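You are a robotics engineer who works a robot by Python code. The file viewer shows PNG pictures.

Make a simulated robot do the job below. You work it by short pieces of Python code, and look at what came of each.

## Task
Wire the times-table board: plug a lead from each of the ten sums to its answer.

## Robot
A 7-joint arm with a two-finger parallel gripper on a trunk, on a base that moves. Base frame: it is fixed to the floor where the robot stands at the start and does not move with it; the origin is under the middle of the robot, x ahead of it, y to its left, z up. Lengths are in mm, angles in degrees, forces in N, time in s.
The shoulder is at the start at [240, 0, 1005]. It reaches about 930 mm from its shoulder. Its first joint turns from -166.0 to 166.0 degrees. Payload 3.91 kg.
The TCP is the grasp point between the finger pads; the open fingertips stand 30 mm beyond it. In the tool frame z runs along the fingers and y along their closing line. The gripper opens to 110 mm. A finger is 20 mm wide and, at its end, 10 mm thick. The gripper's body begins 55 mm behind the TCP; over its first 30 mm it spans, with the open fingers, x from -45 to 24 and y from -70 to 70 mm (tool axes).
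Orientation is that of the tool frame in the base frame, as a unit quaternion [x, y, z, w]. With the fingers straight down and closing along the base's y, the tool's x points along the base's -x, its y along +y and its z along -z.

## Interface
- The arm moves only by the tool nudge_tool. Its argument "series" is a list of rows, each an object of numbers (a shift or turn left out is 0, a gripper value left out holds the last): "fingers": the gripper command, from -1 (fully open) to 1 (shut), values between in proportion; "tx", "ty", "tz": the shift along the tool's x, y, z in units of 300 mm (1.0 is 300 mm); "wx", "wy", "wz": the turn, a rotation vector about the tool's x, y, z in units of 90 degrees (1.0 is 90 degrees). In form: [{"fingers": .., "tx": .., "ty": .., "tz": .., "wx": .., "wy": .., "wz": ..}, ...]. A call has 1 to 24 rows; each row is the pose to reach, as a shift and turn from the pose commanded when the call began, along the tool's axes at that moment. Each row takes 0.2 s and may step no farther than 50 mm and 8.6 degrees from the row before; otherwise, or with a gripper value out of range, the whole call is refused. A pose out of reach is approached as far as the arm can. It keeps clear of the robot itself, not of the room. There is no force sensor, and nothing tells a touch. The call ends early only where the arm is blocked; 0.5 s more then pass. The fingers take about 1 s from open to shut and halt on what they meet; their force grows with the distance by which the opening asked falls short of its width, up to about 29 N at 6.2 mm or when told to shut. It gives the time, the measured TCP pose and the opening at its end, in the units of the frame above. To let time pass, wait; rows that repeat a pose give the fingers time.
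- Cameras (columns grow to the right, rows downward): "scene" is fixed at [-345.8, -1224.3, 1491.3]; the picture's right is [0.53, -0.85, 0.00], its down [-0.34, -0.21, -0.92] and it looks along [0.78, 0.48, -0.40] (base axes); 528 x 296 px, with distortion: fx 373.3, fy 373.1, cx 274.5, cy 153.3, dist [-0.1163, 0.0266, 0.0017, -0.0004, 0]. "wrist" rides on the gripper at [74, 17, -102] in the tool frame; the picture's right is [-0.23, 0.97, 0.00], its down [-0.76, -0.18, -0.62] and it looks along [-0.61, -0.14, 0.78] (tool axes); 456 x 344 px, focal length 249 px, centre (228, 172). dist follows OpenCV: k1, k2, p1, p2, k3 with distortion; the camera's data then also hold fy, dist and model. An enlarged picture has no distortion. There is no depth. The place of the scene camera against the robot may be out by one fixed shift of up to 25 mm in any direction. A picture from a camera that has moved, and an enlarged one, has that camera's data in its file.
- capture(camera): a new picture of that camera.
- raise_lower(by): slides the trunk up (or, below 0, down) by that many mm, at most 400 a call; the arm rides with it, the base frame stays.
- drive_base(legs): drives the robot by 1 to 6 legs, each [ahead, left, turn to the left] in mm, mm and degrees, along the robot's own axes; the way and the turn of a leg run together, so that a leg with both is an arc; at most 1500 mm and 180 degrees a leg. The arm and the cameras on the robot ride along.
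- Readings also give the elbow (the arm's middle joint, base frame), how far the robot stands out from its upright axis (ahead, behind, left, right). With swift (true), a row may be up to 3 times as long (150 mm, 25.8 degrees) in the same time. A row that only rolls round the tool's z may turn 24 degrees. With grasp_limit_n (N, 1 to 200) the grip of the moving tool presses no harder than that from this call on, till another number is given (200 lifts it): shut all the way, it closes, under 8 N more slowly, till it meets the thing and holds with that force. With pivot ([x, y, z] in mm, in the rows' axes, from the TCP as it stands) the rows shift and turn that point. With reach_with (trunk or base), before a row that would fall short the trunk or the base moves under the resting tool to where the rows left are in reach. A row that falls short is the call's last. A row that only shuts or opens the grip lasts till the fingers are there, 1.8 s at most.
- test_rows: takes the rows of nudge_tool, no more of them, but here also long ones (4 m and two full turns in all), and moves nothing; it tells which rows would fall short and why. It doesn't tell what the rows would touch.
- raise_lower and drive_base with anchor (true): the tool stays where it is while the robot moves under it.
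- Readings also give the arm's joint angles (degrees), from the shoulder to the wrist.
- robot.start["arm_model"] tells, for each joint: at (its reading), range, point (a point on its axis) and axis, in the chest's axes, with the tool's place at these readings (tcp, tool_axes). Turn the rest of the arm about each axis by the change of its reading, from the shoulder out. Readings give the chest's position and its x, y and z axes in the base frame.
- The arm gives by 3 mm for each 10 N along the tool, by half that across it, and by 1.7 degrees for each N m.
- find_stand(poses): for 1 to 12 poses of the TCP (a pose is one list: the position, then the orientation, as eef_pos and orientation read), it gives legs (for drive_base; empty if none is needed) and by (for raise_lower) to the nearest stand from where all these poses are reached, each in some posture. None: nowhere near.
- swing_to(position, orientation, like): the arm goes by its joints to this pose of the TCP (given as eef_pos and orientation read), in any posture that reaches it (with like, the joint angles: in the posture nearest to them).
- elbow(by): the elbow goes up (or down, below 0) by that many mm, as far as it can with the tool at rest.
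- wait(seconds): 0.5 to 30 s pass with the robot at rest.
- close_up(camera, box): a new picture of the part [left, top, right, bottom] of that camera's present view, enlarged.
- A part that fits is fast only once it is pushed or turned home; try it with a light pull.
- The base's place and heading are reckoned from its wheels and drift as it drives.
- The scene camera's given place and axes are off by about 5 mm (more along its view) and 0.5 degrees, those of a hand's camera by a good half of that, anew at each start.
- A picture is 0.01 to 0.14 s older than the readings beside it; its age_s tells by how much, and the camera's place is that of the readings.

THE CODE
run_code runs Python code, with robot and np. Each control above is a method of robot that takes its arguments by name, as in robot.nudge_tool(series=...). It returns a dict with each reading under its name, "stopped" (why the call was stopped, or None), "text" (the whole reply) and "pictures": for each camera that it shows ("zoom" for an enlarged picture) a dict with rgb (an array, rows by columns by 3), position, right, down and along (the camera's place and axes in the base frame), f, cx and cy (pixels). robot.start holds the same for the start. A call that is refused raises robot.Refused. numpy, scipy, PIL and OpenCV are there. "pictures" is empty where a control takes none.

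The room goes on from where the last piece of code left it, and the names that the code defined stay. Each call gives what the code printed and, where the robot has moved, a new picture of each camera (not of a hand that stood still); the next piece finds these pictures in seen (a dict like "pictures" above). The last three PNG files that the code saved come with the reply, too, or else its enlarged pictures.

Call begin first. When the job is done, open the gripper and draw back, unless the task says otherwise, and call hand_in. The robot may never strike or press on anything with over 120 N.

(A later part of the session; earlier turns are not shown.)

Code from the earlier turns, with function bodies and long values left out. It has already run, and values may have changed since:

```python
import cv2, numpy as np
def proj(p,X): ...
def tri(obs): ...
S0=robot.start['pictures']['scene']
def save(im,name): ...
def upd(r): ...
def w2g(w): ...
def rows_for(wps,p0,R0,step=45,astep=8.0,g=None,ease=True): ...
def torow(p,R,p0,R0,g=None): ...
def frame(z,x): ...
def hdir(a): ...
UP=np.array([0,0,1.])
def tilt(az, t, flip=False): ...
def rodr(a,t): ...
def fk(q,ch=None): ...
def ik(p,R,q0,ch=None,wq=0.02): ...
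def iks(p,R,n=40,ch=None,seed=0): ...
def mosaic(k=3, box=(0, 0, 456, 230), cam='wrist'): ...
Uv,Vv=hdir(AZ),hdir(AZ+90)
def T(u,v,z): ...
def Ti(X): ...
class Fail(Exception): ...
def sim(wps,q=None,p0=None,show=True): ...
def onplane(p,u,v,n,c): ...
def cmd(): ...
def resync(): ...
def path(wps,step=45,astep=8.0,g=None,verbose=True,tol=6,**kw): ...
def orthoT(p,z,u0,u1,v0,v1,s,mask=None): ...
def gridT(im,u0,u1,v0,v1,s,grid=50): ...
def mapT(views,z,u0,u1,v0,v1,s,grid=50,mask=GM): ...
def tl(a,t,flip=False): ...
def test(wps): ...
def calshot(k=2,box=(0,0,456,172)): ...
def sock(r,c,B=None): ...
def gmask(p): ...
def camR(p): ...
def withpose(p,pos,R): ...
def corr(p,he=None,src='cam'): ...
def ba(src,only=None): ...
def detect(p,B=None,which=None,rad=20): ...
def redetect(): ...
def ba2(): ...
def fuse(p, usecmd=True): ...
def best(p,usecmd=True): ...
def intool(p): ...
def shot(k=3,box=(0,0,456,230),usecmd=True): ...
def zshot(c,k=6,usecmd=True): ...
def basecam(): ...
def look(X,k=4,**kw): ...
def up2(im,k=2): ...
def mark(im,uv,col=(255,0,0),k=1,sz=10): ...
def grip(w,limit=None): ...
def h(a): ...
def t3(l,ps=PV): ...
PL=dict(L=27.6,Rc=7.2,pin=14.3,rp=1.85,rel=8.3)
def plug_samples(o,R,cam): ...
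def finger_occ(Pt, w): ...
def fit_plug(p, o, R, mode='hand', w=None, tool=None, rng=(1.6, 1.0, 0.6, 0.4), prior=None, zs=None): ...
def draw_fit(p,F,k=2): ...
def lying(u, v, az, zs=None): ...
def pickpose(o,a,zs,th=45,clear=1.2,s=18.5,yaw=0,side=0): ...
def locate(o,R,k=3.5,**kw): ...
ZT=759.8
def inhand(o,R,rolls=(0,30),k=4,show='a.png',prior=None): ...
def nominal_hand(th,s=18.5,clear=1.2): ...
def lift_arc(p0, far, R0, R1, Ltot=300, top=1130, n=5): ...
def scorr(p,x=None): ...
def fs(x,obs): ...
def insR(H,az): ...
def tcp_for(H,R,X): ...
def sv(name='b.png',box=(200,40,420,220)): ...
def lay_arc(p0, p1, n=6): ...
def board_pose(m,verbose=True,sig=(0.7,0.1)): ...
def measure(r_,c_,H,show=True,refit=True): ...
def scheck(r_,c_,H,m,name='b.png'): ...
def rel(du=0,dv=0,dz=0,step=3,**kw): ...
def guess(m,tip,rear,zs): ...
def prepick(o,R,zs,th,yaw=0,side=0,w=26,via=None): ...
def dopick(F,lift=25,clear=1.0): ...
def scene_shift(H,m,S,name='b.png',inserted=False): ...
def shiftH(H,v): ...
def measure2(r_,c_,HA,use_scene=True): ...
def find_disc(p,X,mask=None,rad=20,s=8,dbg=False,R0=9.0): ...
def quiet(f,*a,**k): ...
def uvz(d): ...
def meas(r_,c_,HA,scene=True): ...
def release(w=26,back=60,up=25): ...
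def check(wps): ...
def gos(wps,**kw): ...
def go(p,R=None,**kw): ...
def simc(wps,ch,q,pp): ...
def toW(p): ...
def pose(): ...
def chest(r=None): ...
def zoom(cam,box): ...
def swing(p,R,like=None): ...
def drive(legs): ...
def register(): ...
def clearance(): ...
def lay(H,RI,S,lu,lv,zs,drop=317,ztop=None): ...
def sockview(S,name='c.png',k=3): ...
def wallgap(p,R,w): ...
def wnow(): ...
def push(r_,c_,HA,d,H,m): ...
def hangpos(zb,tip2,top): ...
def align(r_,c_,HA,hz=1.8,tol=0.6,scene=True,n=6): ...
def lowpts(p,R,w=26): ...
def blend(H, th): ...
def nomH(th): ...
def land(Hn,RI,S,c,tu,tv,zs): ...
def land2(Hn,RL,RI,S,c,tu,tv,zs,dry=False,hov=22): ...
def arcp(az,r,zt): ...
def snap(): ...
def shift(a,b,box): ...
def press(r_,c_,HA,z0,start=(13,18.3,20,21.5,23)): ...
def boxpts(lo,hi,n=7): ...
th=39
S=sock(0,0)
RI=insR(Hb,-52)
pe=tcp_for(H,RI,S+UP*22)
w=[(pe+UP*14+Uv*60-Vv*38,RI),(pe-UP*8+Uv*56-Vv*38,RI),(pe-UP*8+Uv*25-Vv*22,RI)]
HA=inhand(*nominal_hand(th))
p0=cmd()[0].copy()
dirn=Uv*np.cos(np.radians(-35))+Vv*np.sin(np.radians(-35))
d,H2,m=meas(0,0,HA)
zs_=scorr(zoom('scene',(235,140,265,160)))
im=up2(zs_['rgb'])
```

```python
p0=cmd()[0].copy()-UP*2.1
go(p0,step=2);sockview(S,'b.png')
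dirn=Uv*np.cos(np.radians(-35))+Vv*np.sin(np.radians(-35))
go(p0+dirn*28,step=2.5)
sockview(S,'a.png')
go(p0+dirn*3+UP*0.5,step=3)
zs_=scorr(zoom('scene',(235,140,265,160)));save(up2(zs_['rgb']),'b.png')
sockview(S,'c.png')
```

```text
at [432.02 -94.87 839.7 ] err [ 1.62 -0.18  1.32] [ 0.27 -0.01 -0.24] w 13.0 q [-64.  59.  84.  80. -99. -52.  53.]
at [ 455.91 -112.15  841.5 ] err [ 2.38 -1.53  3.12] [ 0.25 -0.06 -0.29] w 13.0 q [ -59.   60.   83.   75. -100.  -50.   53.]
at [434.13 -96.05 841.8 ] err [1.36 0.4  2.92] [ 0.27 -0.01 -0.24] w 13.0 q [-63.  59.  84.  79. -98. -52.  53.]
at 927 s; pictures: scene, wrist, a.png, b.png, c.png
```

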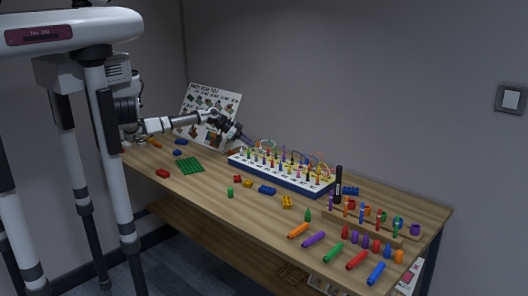

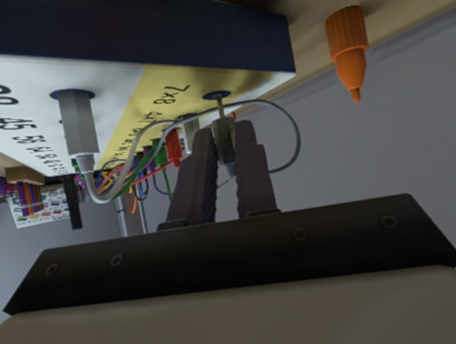

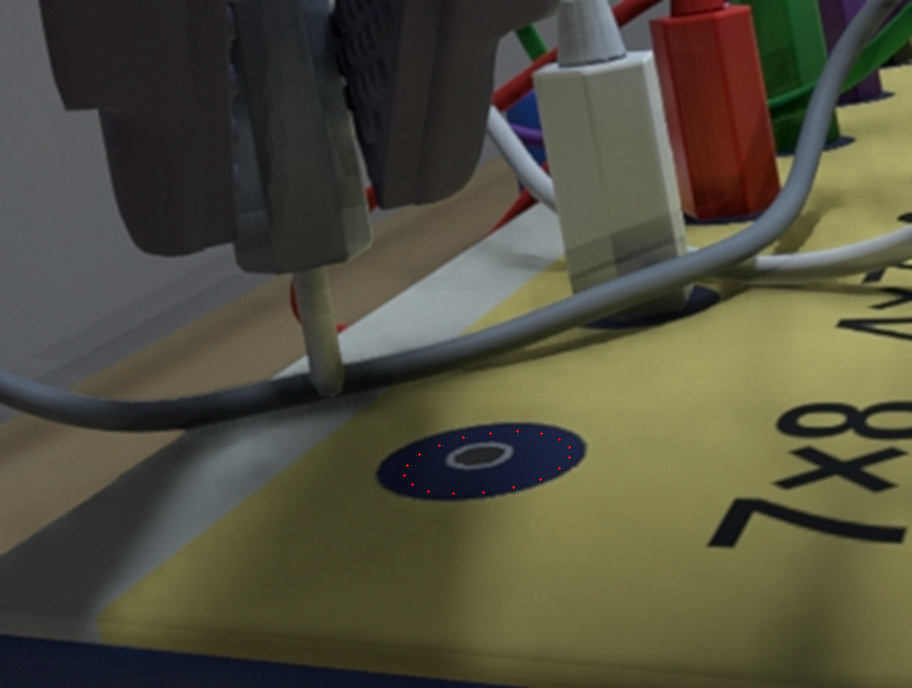

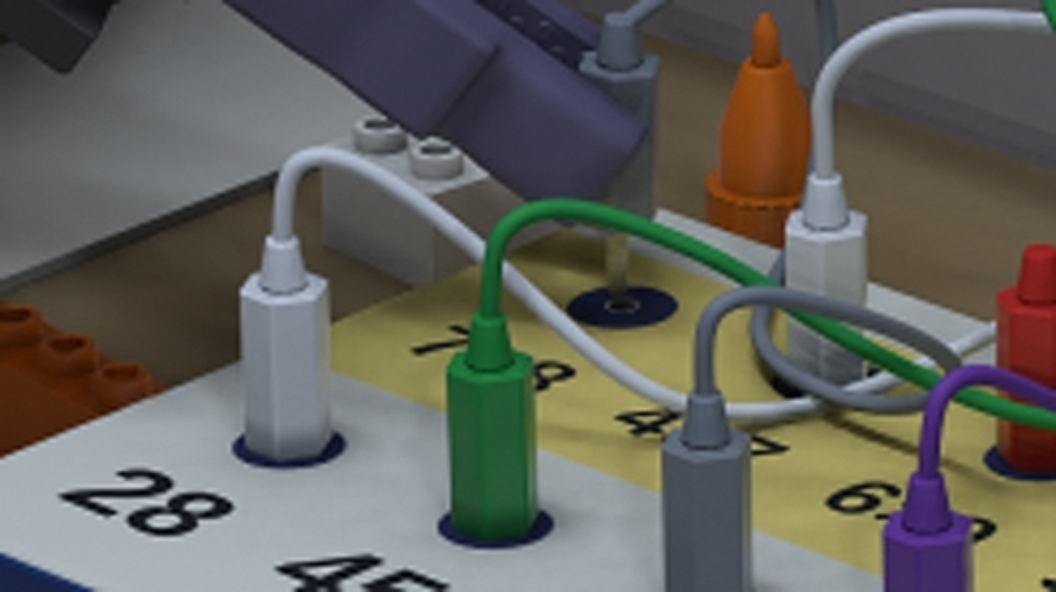

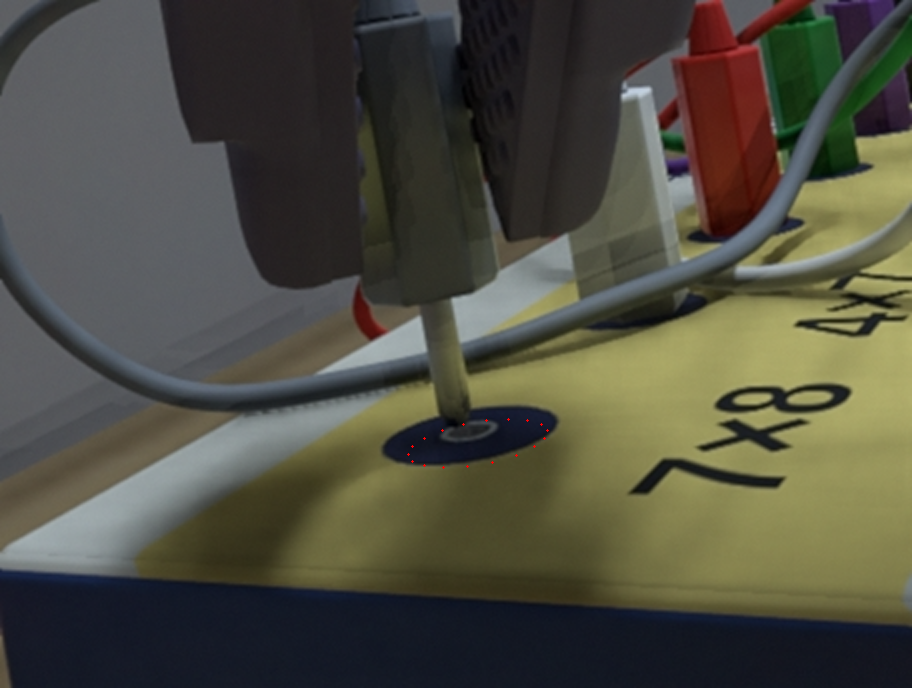

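```python
rel(0,0,1.5,step=2)
d,H2,m=align(0,0,HA)
zs_=scorr(zoom('scene',(235,140,265,160)));im=up2(zs_['rgb']);mark(im,proj(zs_,np.array([S,S+UP*4,S+UP*8])),(255,0,0),2,3);save(im,'c.png')
```

```text
at [433.56 -97.56 842.7 ] err [ 0.56 -0.99  2.32] [ 0.27 -0.01 -0.24] w 13.0 q [-63.  60.  84.  80. -98. -52.  52.]
  [0.6  0.89 2.69] | board fit n 2 | hand [21.02  0.55 44.89] 0.85 lean [-0.9  1.1] target seen True | pin -2.1 16.0 body -2.8 16.0 -> along sight -2.47 | lag 1.5
  [0.41 1.28 2.86] | board fit n 2 | hand [21.14  0.63 44.5 ] 0.83 lean [-0.7  1.2] target seen True | pin -2.3 14.0 body -3.0 16.0 -> along sight -3.0 | lag 1.6
  [ 0.27 -0.17  1.85] | board fit n 2 | hand [21.12  0.61 44.39] 0.88 lean [-1.1  1.4] target seen True | pin 0.8 12.0 body -3.0 21.0 -> along sight -3.22 | lag 1.5
at 928 s; pictures: scene, wrist, a.png, b.png, c.png
```

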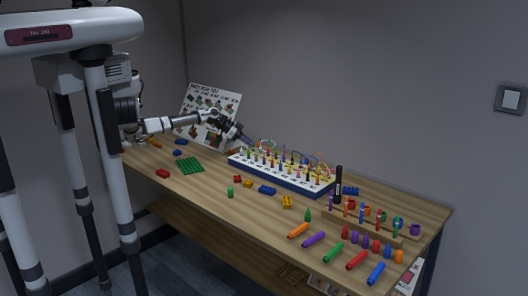

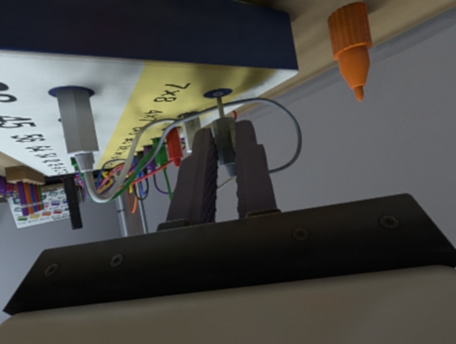

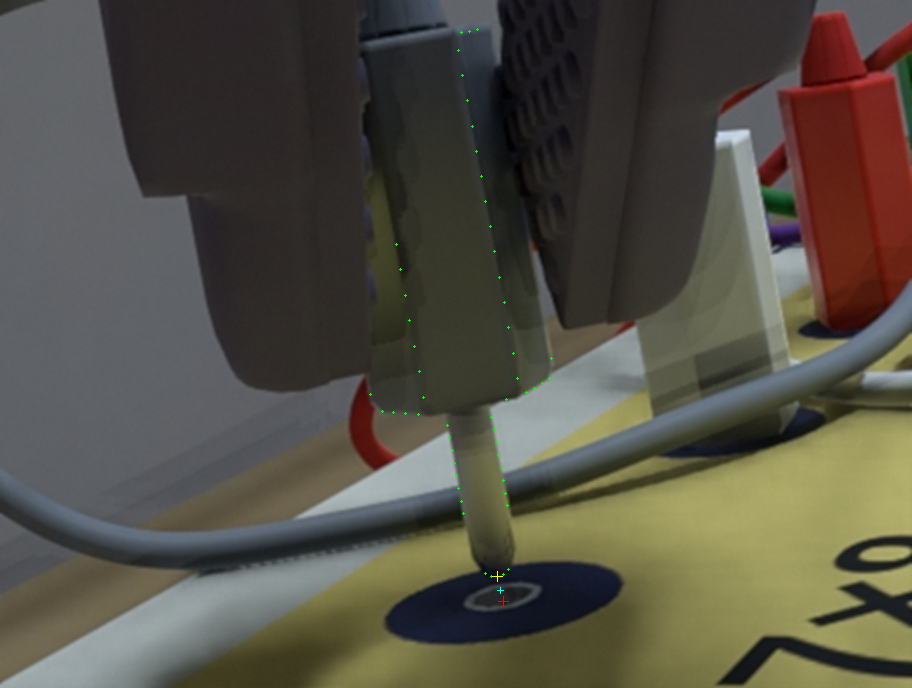

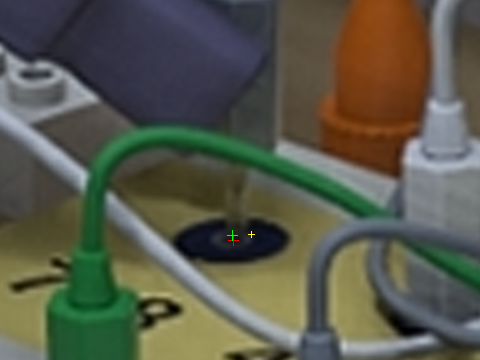

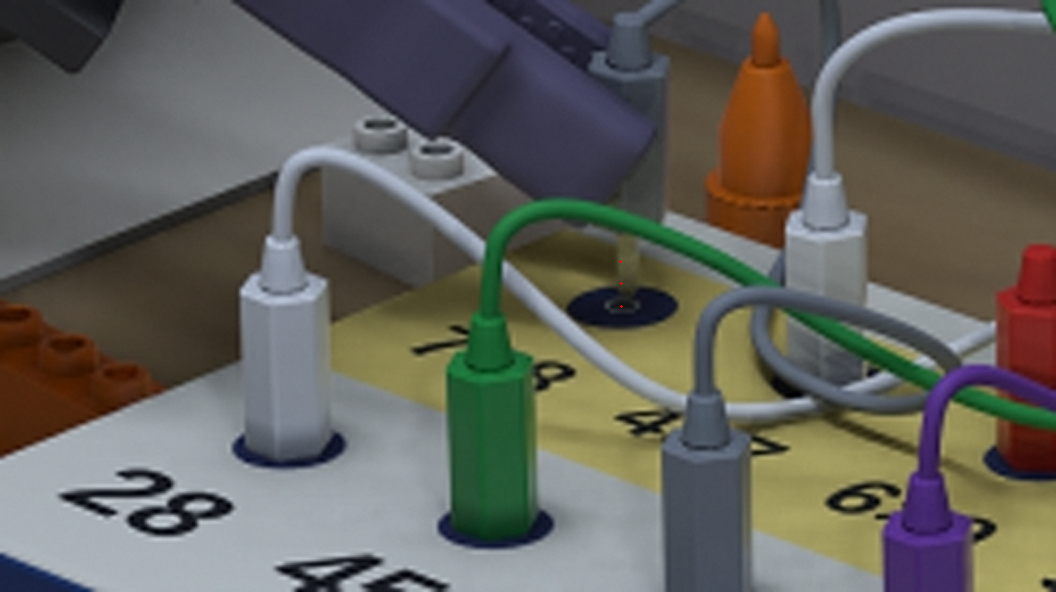

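```python
back=Uv*np.cos(np.radians(128))+Vv*np.sin(np.radians(128))
go(cmd()[0]+back*1.2-Uv*0.15-Vv*0.1,step=2)
d,H2,m=meas(0,0,HA,False)
zs_=scorr(zoom('scene',(235,140,265,160)));im=up2(zs_['rgb']);mark(im,proj(zs_,np.array([S,S+UP*4,S+UP*8])),(255,0,0),2,3)
save(cv2.resize(im[200:350,520:720],None,fx=4,fy=4,interpolation=cv2.INTER_CUBIC),'c.png')
```

```text
at [433.18 -97.72 840.7 ] err [ 1.73 -0.78  1.38] [ 0.27 -0.01 -0.24] w 13.0 q [-63.  59.  84.  80. -98. -52.  52.]
  [ 0.57 -0.87  1.04] | board fit n 2 | hand [20.3   0.35 46.77] 0.89 lean [-1.3  1.8] target seen True |  | lag 1.5
at 929 s; pictures: scene, wrist, a.png, c.png
```

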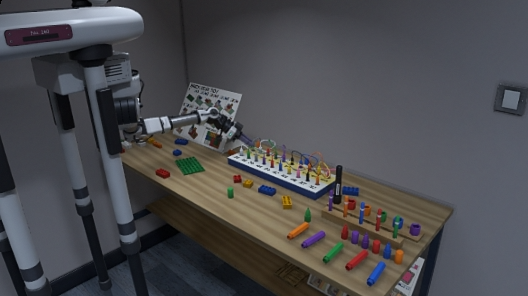

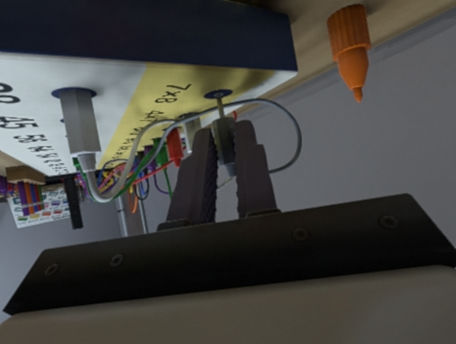

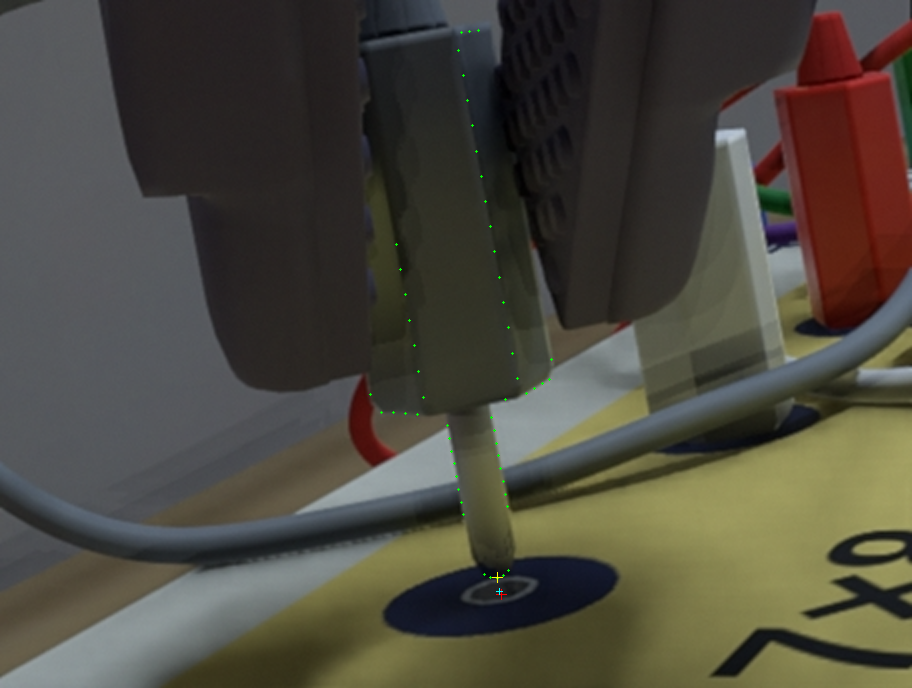

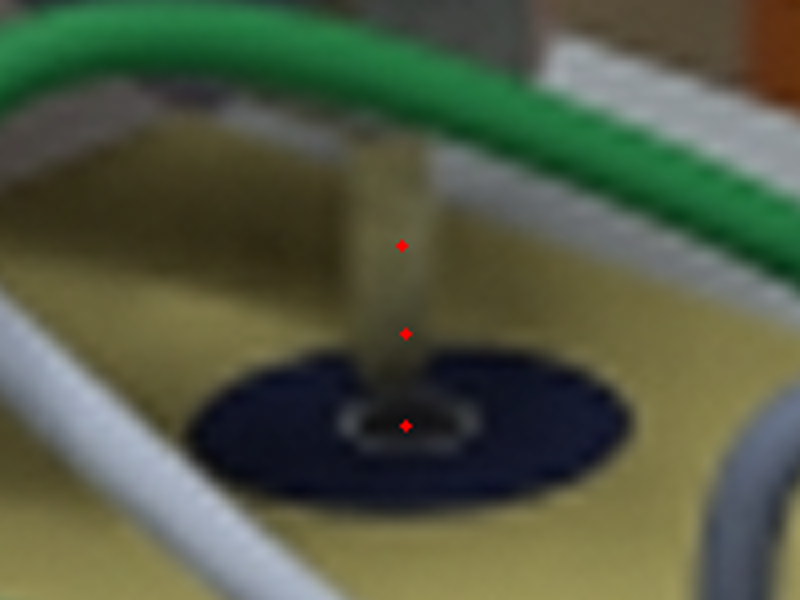

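```python
dd=back*0.7+UP*1.4
push(0,0,HA,dd,H2,m)
sockview(S,'c.png')
zs_=scorr(zoom('scene',(235,140,265,160)));save(up2(zs_['rgb']),'b.png')
```

```text
[ 1.15 -1.89 -5.07] | board fit n 2 | hand [20.04  0.24 47.08] 0.79 lean [-0.7  0.7] target seen True |  | lag 2.6
  [  0.85  -1.77 -11.21] | no sockets | hand [20.39  0.36 46.67] 0.58 lean [-0.4  1.1] target seen False |  | lag 3.4
   (no sockets seen)
    cmd depth 13 hand depth 8.62
  [  1.24  -0.98 -14.59] | no sockets | hand [20.08  0.2  46.31] 0.35 lean [-0.7  0.2] target seen False |  | lag 4.8
   (no sockets seen)
    cmd depth 18.3 hand depth 13.62
  [  1.32  -1.03 -14.94] | no sockets | hand [19.98  0.21 46.38] 0.34 lean [-0.5  0.2] target seen False |  | lag 6.1
   (no sockets seen)
    cmd depth 20 hand depth 13.62
  [  1.38  -0.99 -17.34] | no sockets | hand [21.27  0.25 47.03] 0.35 lean [-0.7  0.7] target seen False |  | lag 6.5
   (no sockets seen)
    cmd depth 21.5 hand depth 13.82
  [  1.36  -1.1  -13.83] | no sockets | hand [19.92  0.23 46.29] 0.4 lean [-0.5  0.2] target seen False |  | lag -0.7
   (no sockets seen)
hand rose 0.5 of 1.8
at 935 s; pictures: scene, wrist, a.png, c.png, b.png
```

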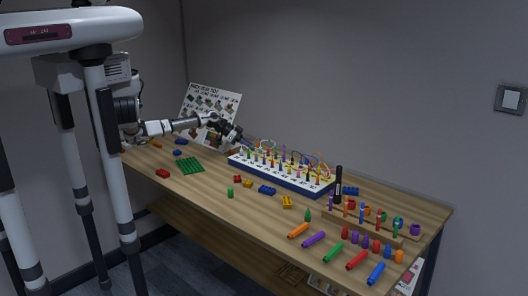

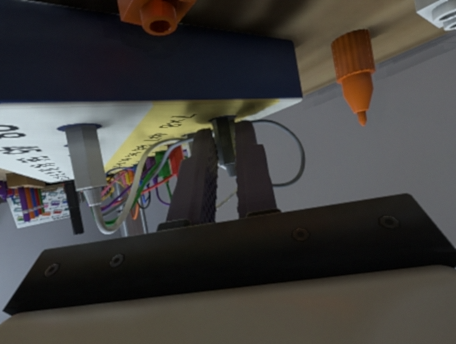

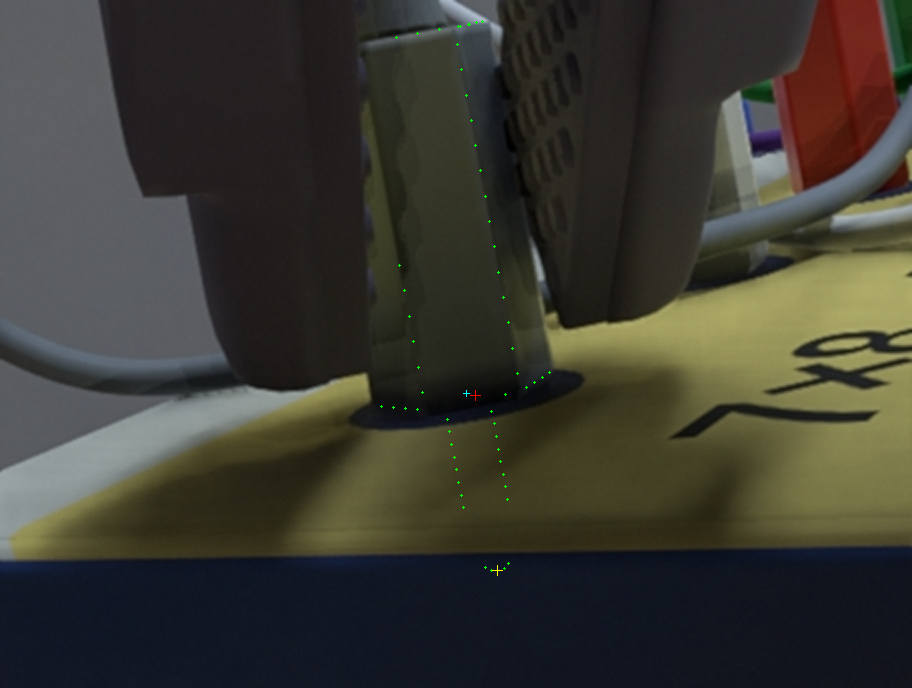

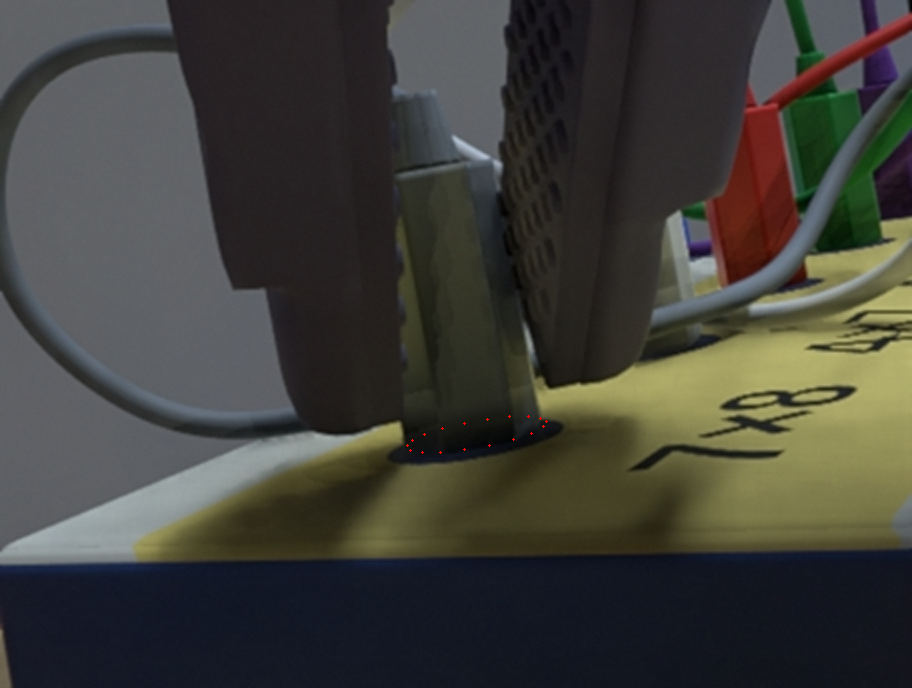

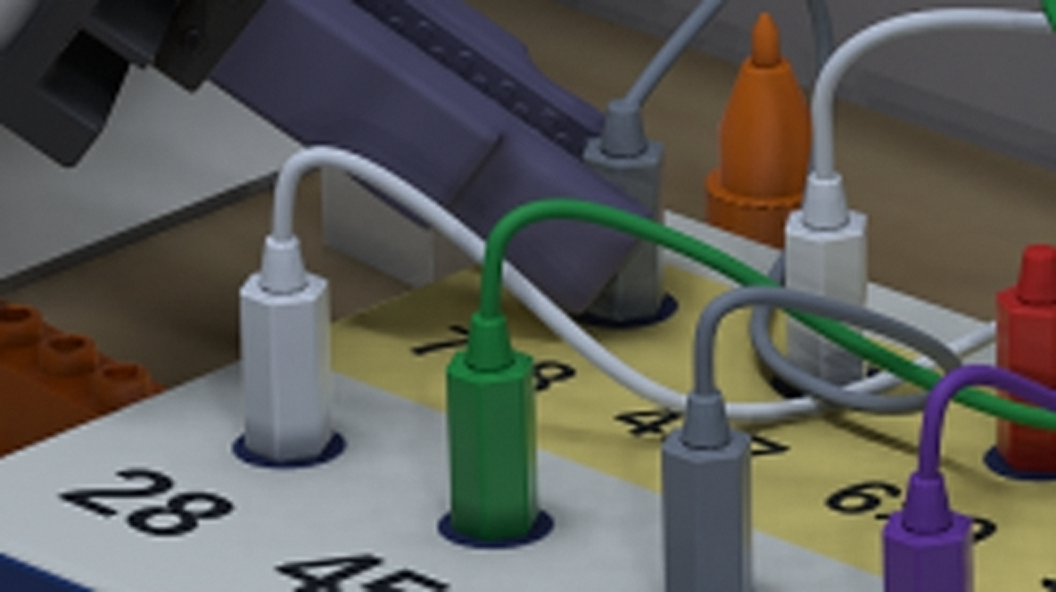

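```python
release(back=45,up=50);clearance()
p0,R0=cmd()
w=[(p0+UP*40-Uv*25,R0),(T(330,-170,1010),tl(150,-5)),(T(345,-215,1000),tl(180,-8))]
sim(w);gos(w,step=24);clearance()
grip(100)
m1=shot(3);save(m1['rgb'][::-1,::-1],'a.png')
zb=sv('b.png',(222,128,290,180));zc_=sv('c.png',(272,140,340,200))
```

```text
width 25.9
axis clearance: marker 626 card 106 wall 216 elbow [ -46.  117. 1008.]
sim err 0.0 margin 26 [-46.  98.  91. 102. -91. -83. -55.] elbow [  80.   58. 1215.]
at [ 344.57 -216.01 1000.9 ] err [-0.59 -0.93  0.9 ] [-0.06  0.07  0.13] w 25.9 q [-46.  99.  92. 102. -92. -82. -55.]
axis clearance: marker 460 card 310 wall 263 elbow [  80.   57. 1221.]
width 99.8
at 942 s; pictures: scene, wrist, a.png, b.png, c.png
```

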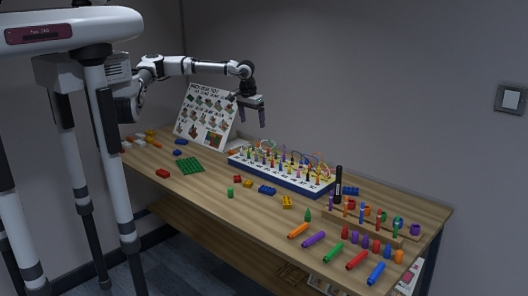

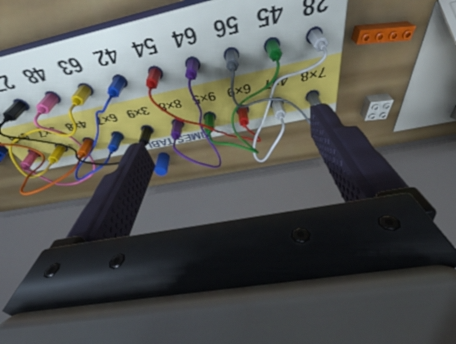

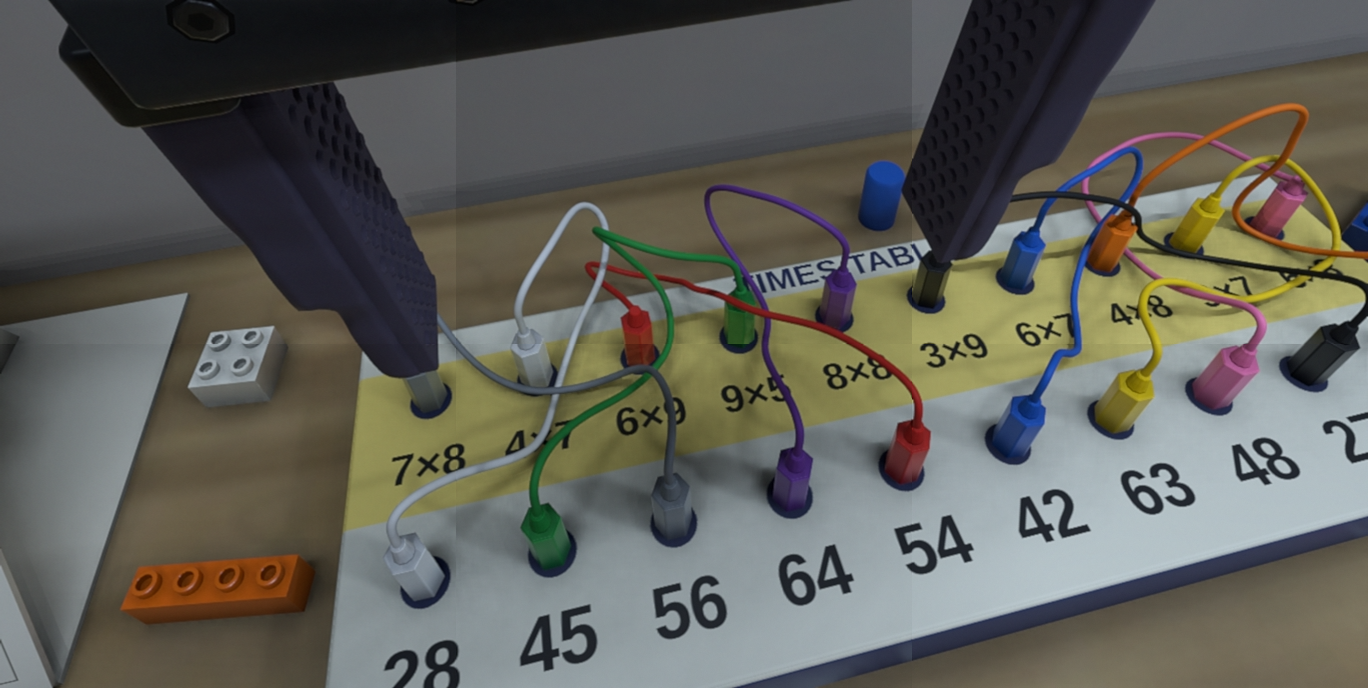

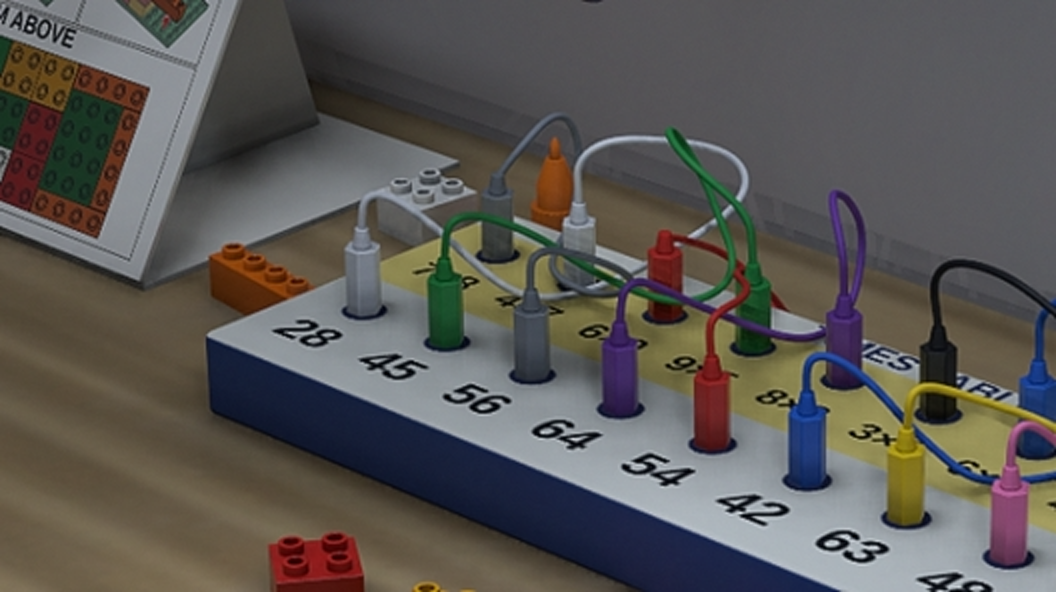

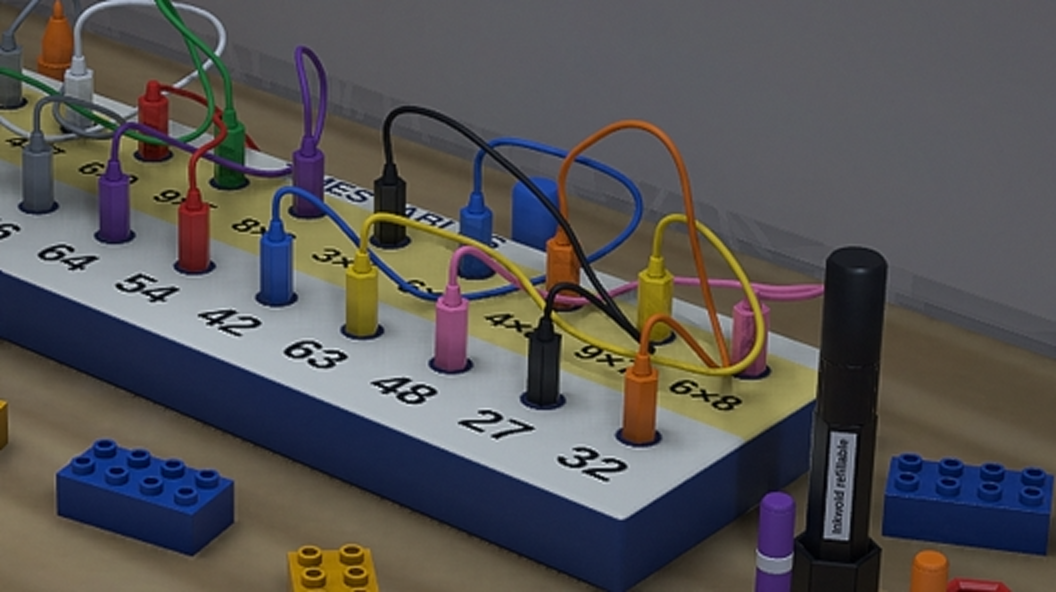

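```python
print(PL)
w=[(T(335,-430,1010),tl(180,-8))];sim(w);gos(w,step=24);clearance()
m2=shot(3);save(m2['rgb'][::-1,::-1],'a.png')
zb0=scorr(zoom('scene',(235,140,265,160)))
tiles=[]
for r_ in (0,1):
    row=[]
    for c_ in range(10):
        S=sock(r_,c_);sc_=robot.capture(camera='scene')['pictures']['scene'] if (r_,c_)==(0,0) else sc_
        u0,v0=proj(scorr(sc_),S+UP*16)[0]
        z=scorr(zoom('scene',(int(u0)-22,int(v0)-14,int(u0)+22,int(v0)+14)));im=up2(z['rgb']).copy()
        an=np.radians(np.arange(0,360,30));ring=np.stack([np.cos(an),np.sin(an),0*an],1)
        mark(im,proj(z,S+ring*9),(255,255,255),2,2);mark(im,proj(z,S+UP*PL.get('body',26)+ring*6.8),(0,255,255),2,2)
        x,y=(proj(z,S+UP*16)[0]*2).astype(int);row.append(im[max(0,y-150):y+150,x-66:x+66])
    tiles.append(np.concatenate([t[:290] for t in row],1))
save(np.concatenate(tiles,0),'c.png')
```

```text
{'L': 27.6, 'Rc': 7.2, 'pin': 14.3, 'rp': 1.75, 'rel': 8.3}
sim err 0.0 margin 24 [-17. 100.  93.  90. -92. -85. -72.] elbow [ 158. -100. 1225.]
at [ 337.6  -430.63 1012.9 ] err [ 2.47 -1.03  2.9 ] [-0.07  0.07  0.24] w 99.8 q [-17. 100.  93.  89. -92. -85. -72.]
axis clearance: marker 268 card 453 wall 270 elbow [ 158. -102. 1225.]
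at 944 s; pictures: scene, wrist, a.png, c.png
```

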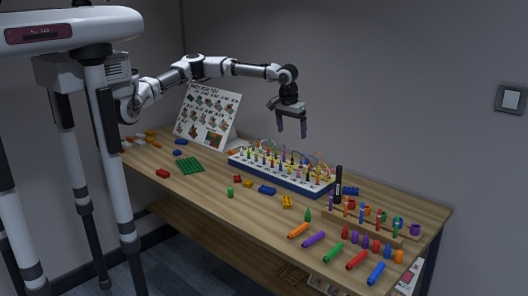

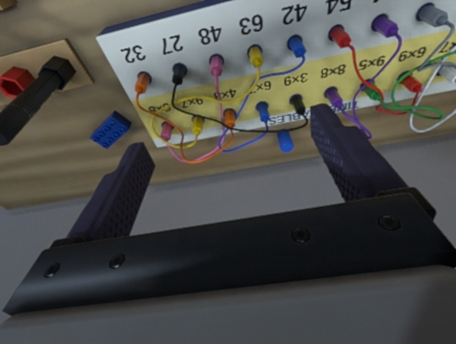

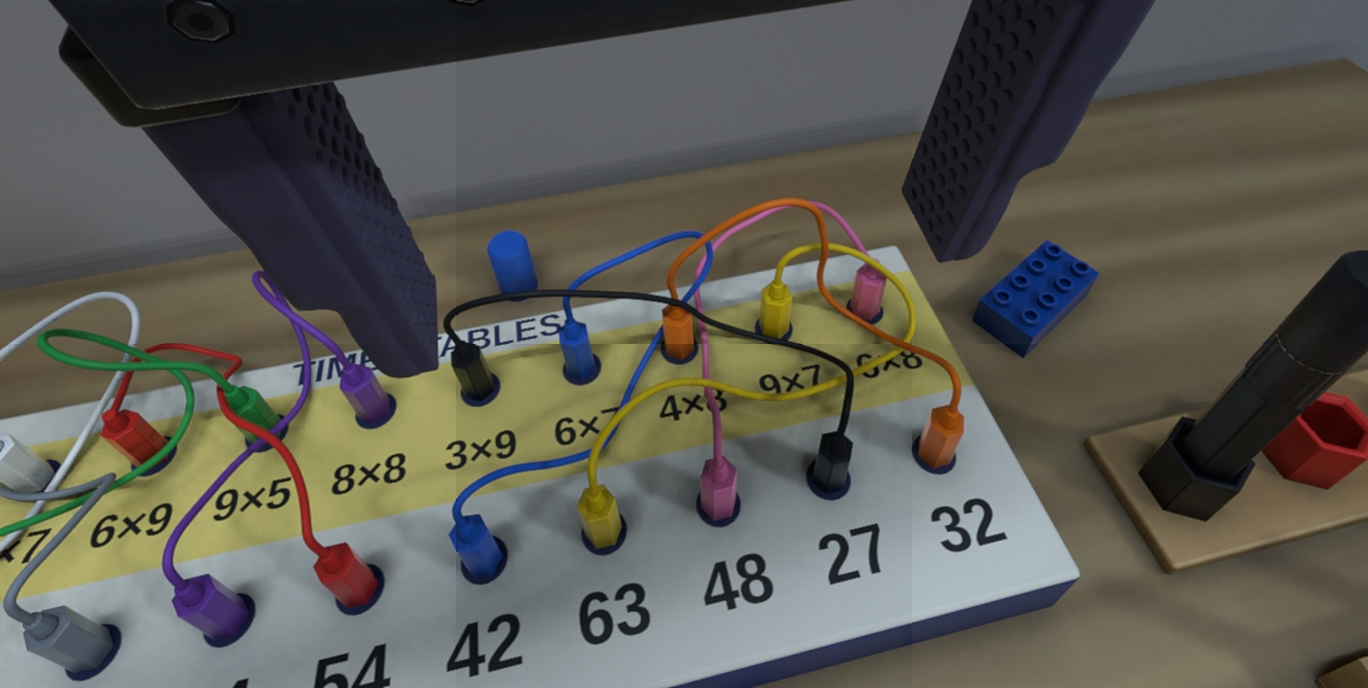

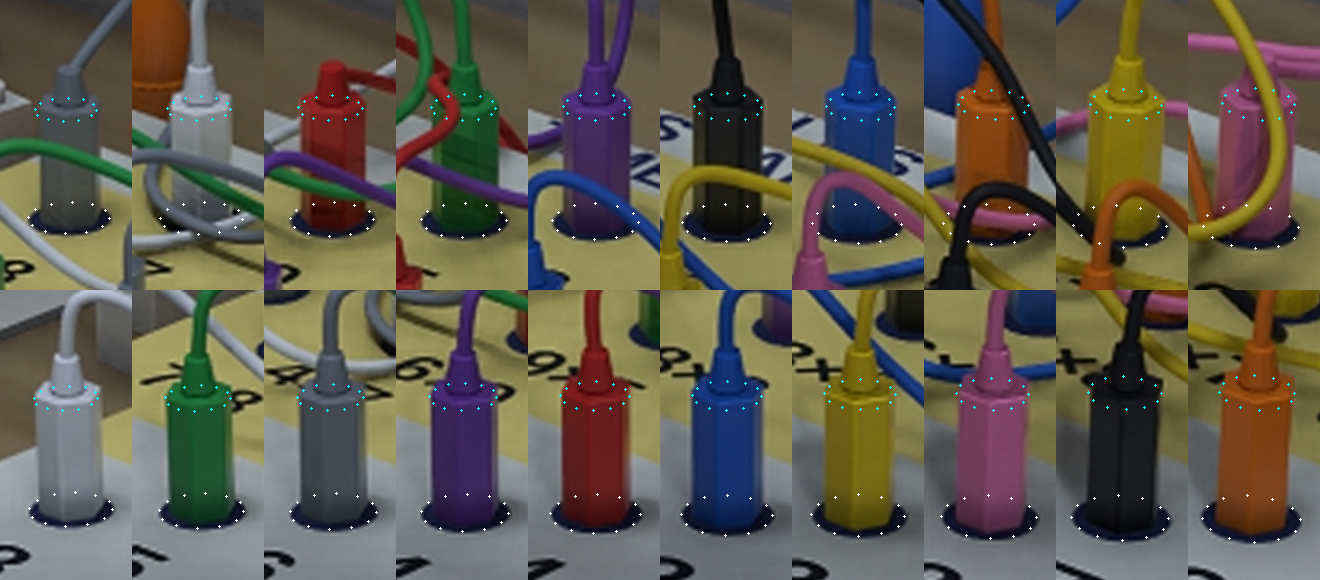

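```python
w=[(T(250,-350,1080),tl(160,-3)),(T(60,-330,1130),tl(130,0))];sim(w);gos(w,step=26)
grip(110);clearance();upd(robot.wait(seconds=3))
print(type(S0), list(S0.keys()) if isinstance(S0,dict) else None)
s0=robot.start['pictures']['scene']['rgb'];s1=robot.capture(camera='scene')['pictures']['scene']['rgb']
cr=lambda a:cv2.resize(np.ascontiguousarray(a[70:296,100:460]),None,fx=3,fy=3,interpolation=cv2.INTER_CUBIC)
save(cr(s0),'a.png');save(cr(s1),'b.png')
g=lambda a:a.astype(np.float32)
A,B=g(s0),g(s1);B=B*(A[190:280,330:440].mean((0,1))/B[190:280,330:440].mean((0,1)))
save(cr(np.clip(np.abs(A-B)*4,0,255).astype(np.uint8)),'c.png')
```

```text
sim err 0.0 margin 12 [ -40.  105.   63.  135. -120.  -97.  -50.] elbow [  90.   25. 1272.]
at [  61.02 -328.27 1131.  ] err [1.28 1.55 1.  ] [-0.11 -0.2   0.06] w 99.8 q [ -41.  106.   63.  135. -120.  -97.  -49.]
width 110.0
axis clearance: marker 504 card 528 wall 515 elbow [  85.   28. 1278.]
<class 'dict'> ['position', 'right', 'down', 'along', 'f', 'cx', 'cy', 'fy', 'dist', 'model', 'age_s', 'rgb']
at 951 s; pictures: scene, wrist, a.png, b.png, c.png
```

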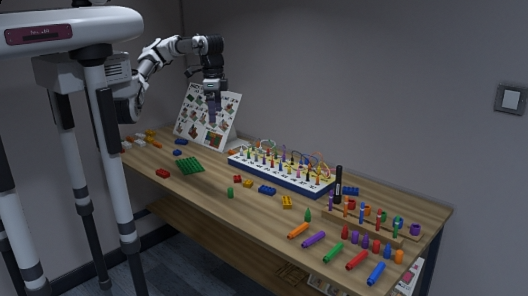

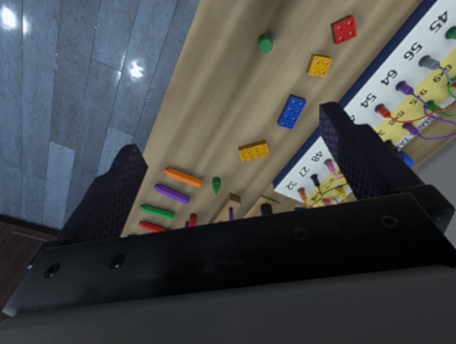

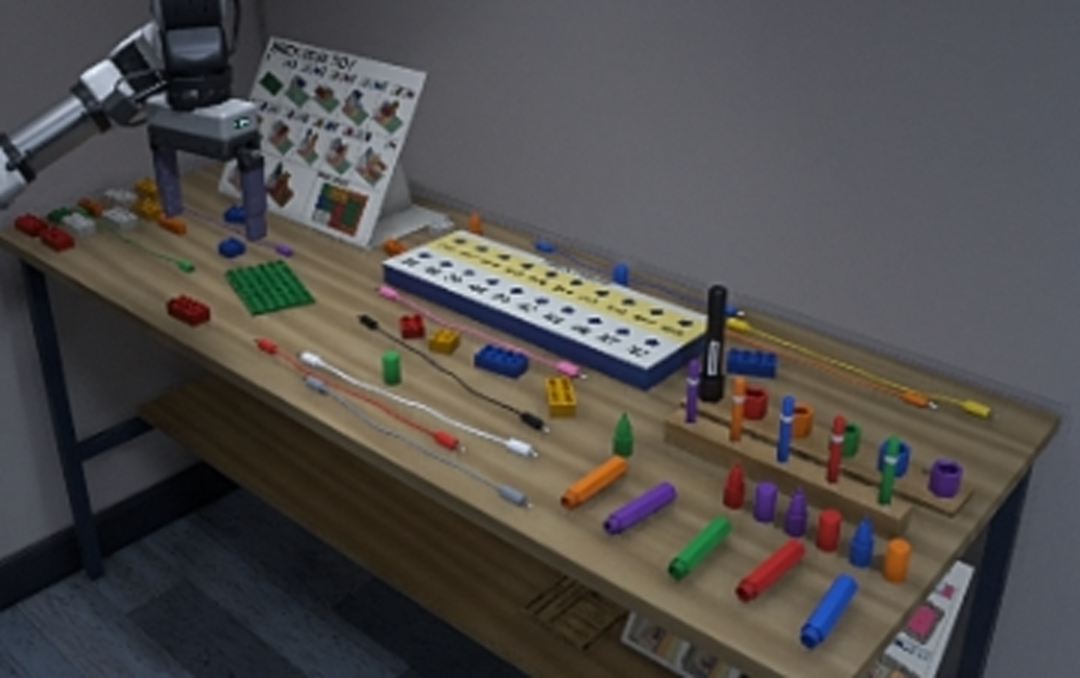

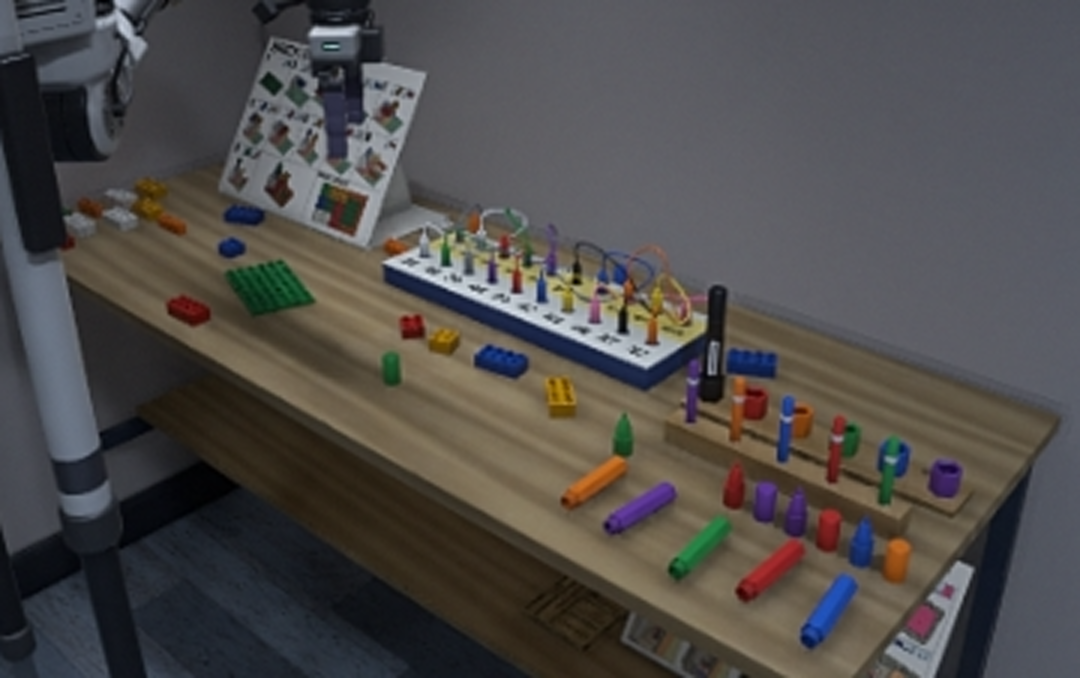

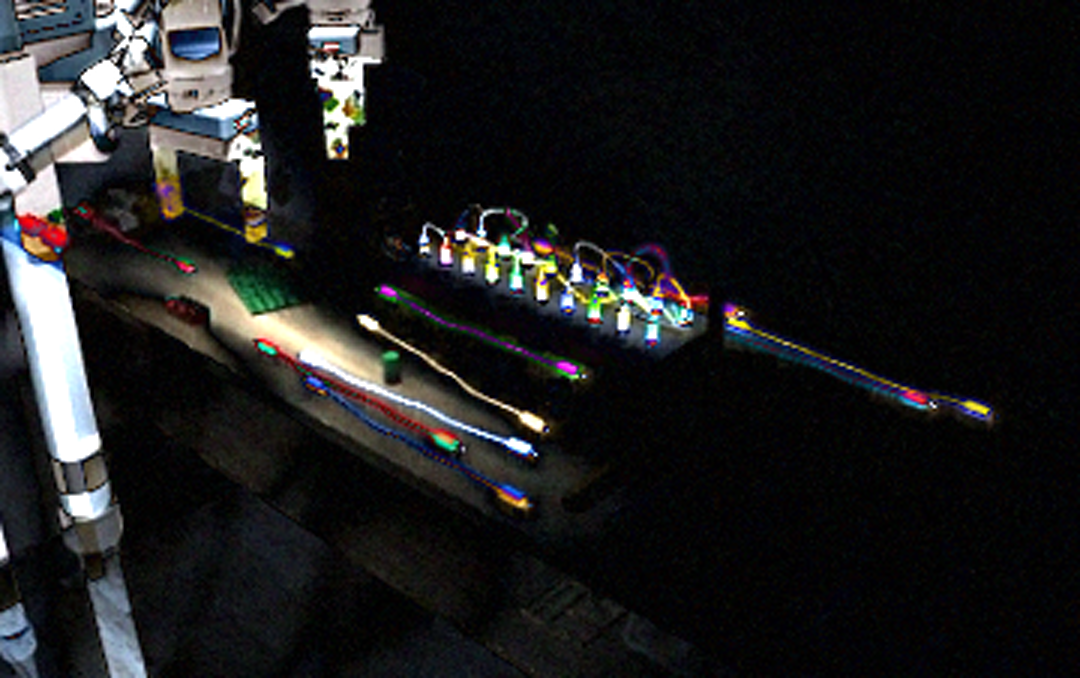

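```python
def cent(a):
    c=a[146:158,225:238].astype(float);w_=np.clip(c[...,0]-c[...,1]*1.45-5,0,None);yy,xx=np.mgrid[:12,:13];return (xx*w_).sum()/w_.sum(),(yy*w_).sum()/w_.sum()
print('orange brick centroid px start/now',np.round(cent(s0),2),np.round(cent(s1),2),'(4.8 mm per px)')
cr2=lambda a:cv2.resize(np.ascontiguousarray(a[135:165,215:270]),None,fx=10,fy=10,interpolation=cv2.INTER_CUBIC)
save(np.concatenate([cr2(s0),cr2(s1)],1),'a.png')
p0,R0=cmd()
w=[(T(110,-150,1110),tl(105,25)),(T(140,60,1080),tl(90,45))];sim(w);gos(w,step=26);clearance()
m3=shot(3);save(m3['rgb'],'b.png')
# the starting scene picture, and the same table patch now, both mapped onto the brick-top plane
us=np.arange(-10,400,0.8);vs=np.arange(620,200,-0.8);UU,VV=np.meshgrid(us,vs)
X=T(0,0,ZT+15)+UU.reshape(-1,1)*Uv+VV.reshape(-1,1)*Vv
def warp(p):
    P=proj(p,X).reshape(UU.shape+(2,)).astype(np.float32);return cv2.remap(p['rgb'],P[...,0],P[...,1],cv2.INTER_CUBIC)
try: save(np.concatenate([warp(scorr(S0)),warp(m3)],1),'c.png')
except Exception as e: print(e)
```

```text
orange brick centroid px start/now [5.67 6.22] [5.91 6.1 ] (4.8 mm per px)
sim err 0.0 margin 0 [ -83.  112.   89.  134.  -77. -109.   44.] elbow [-123.  151. 1303.]
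at [ 139.49   59.75 1080.7 ] err [-0.55 -0.17  0.7 ] [-0.13 -0.06  0.26] w 110.0 q [ -84.  113.   88.  134.  -77. -109.   44.]
axis clearance: marker 678 card 396 wall 460 elbow [-124.  150. 1307.]
at 955 s; pictures: scene, wrist, a.png, b.png, c.png
```

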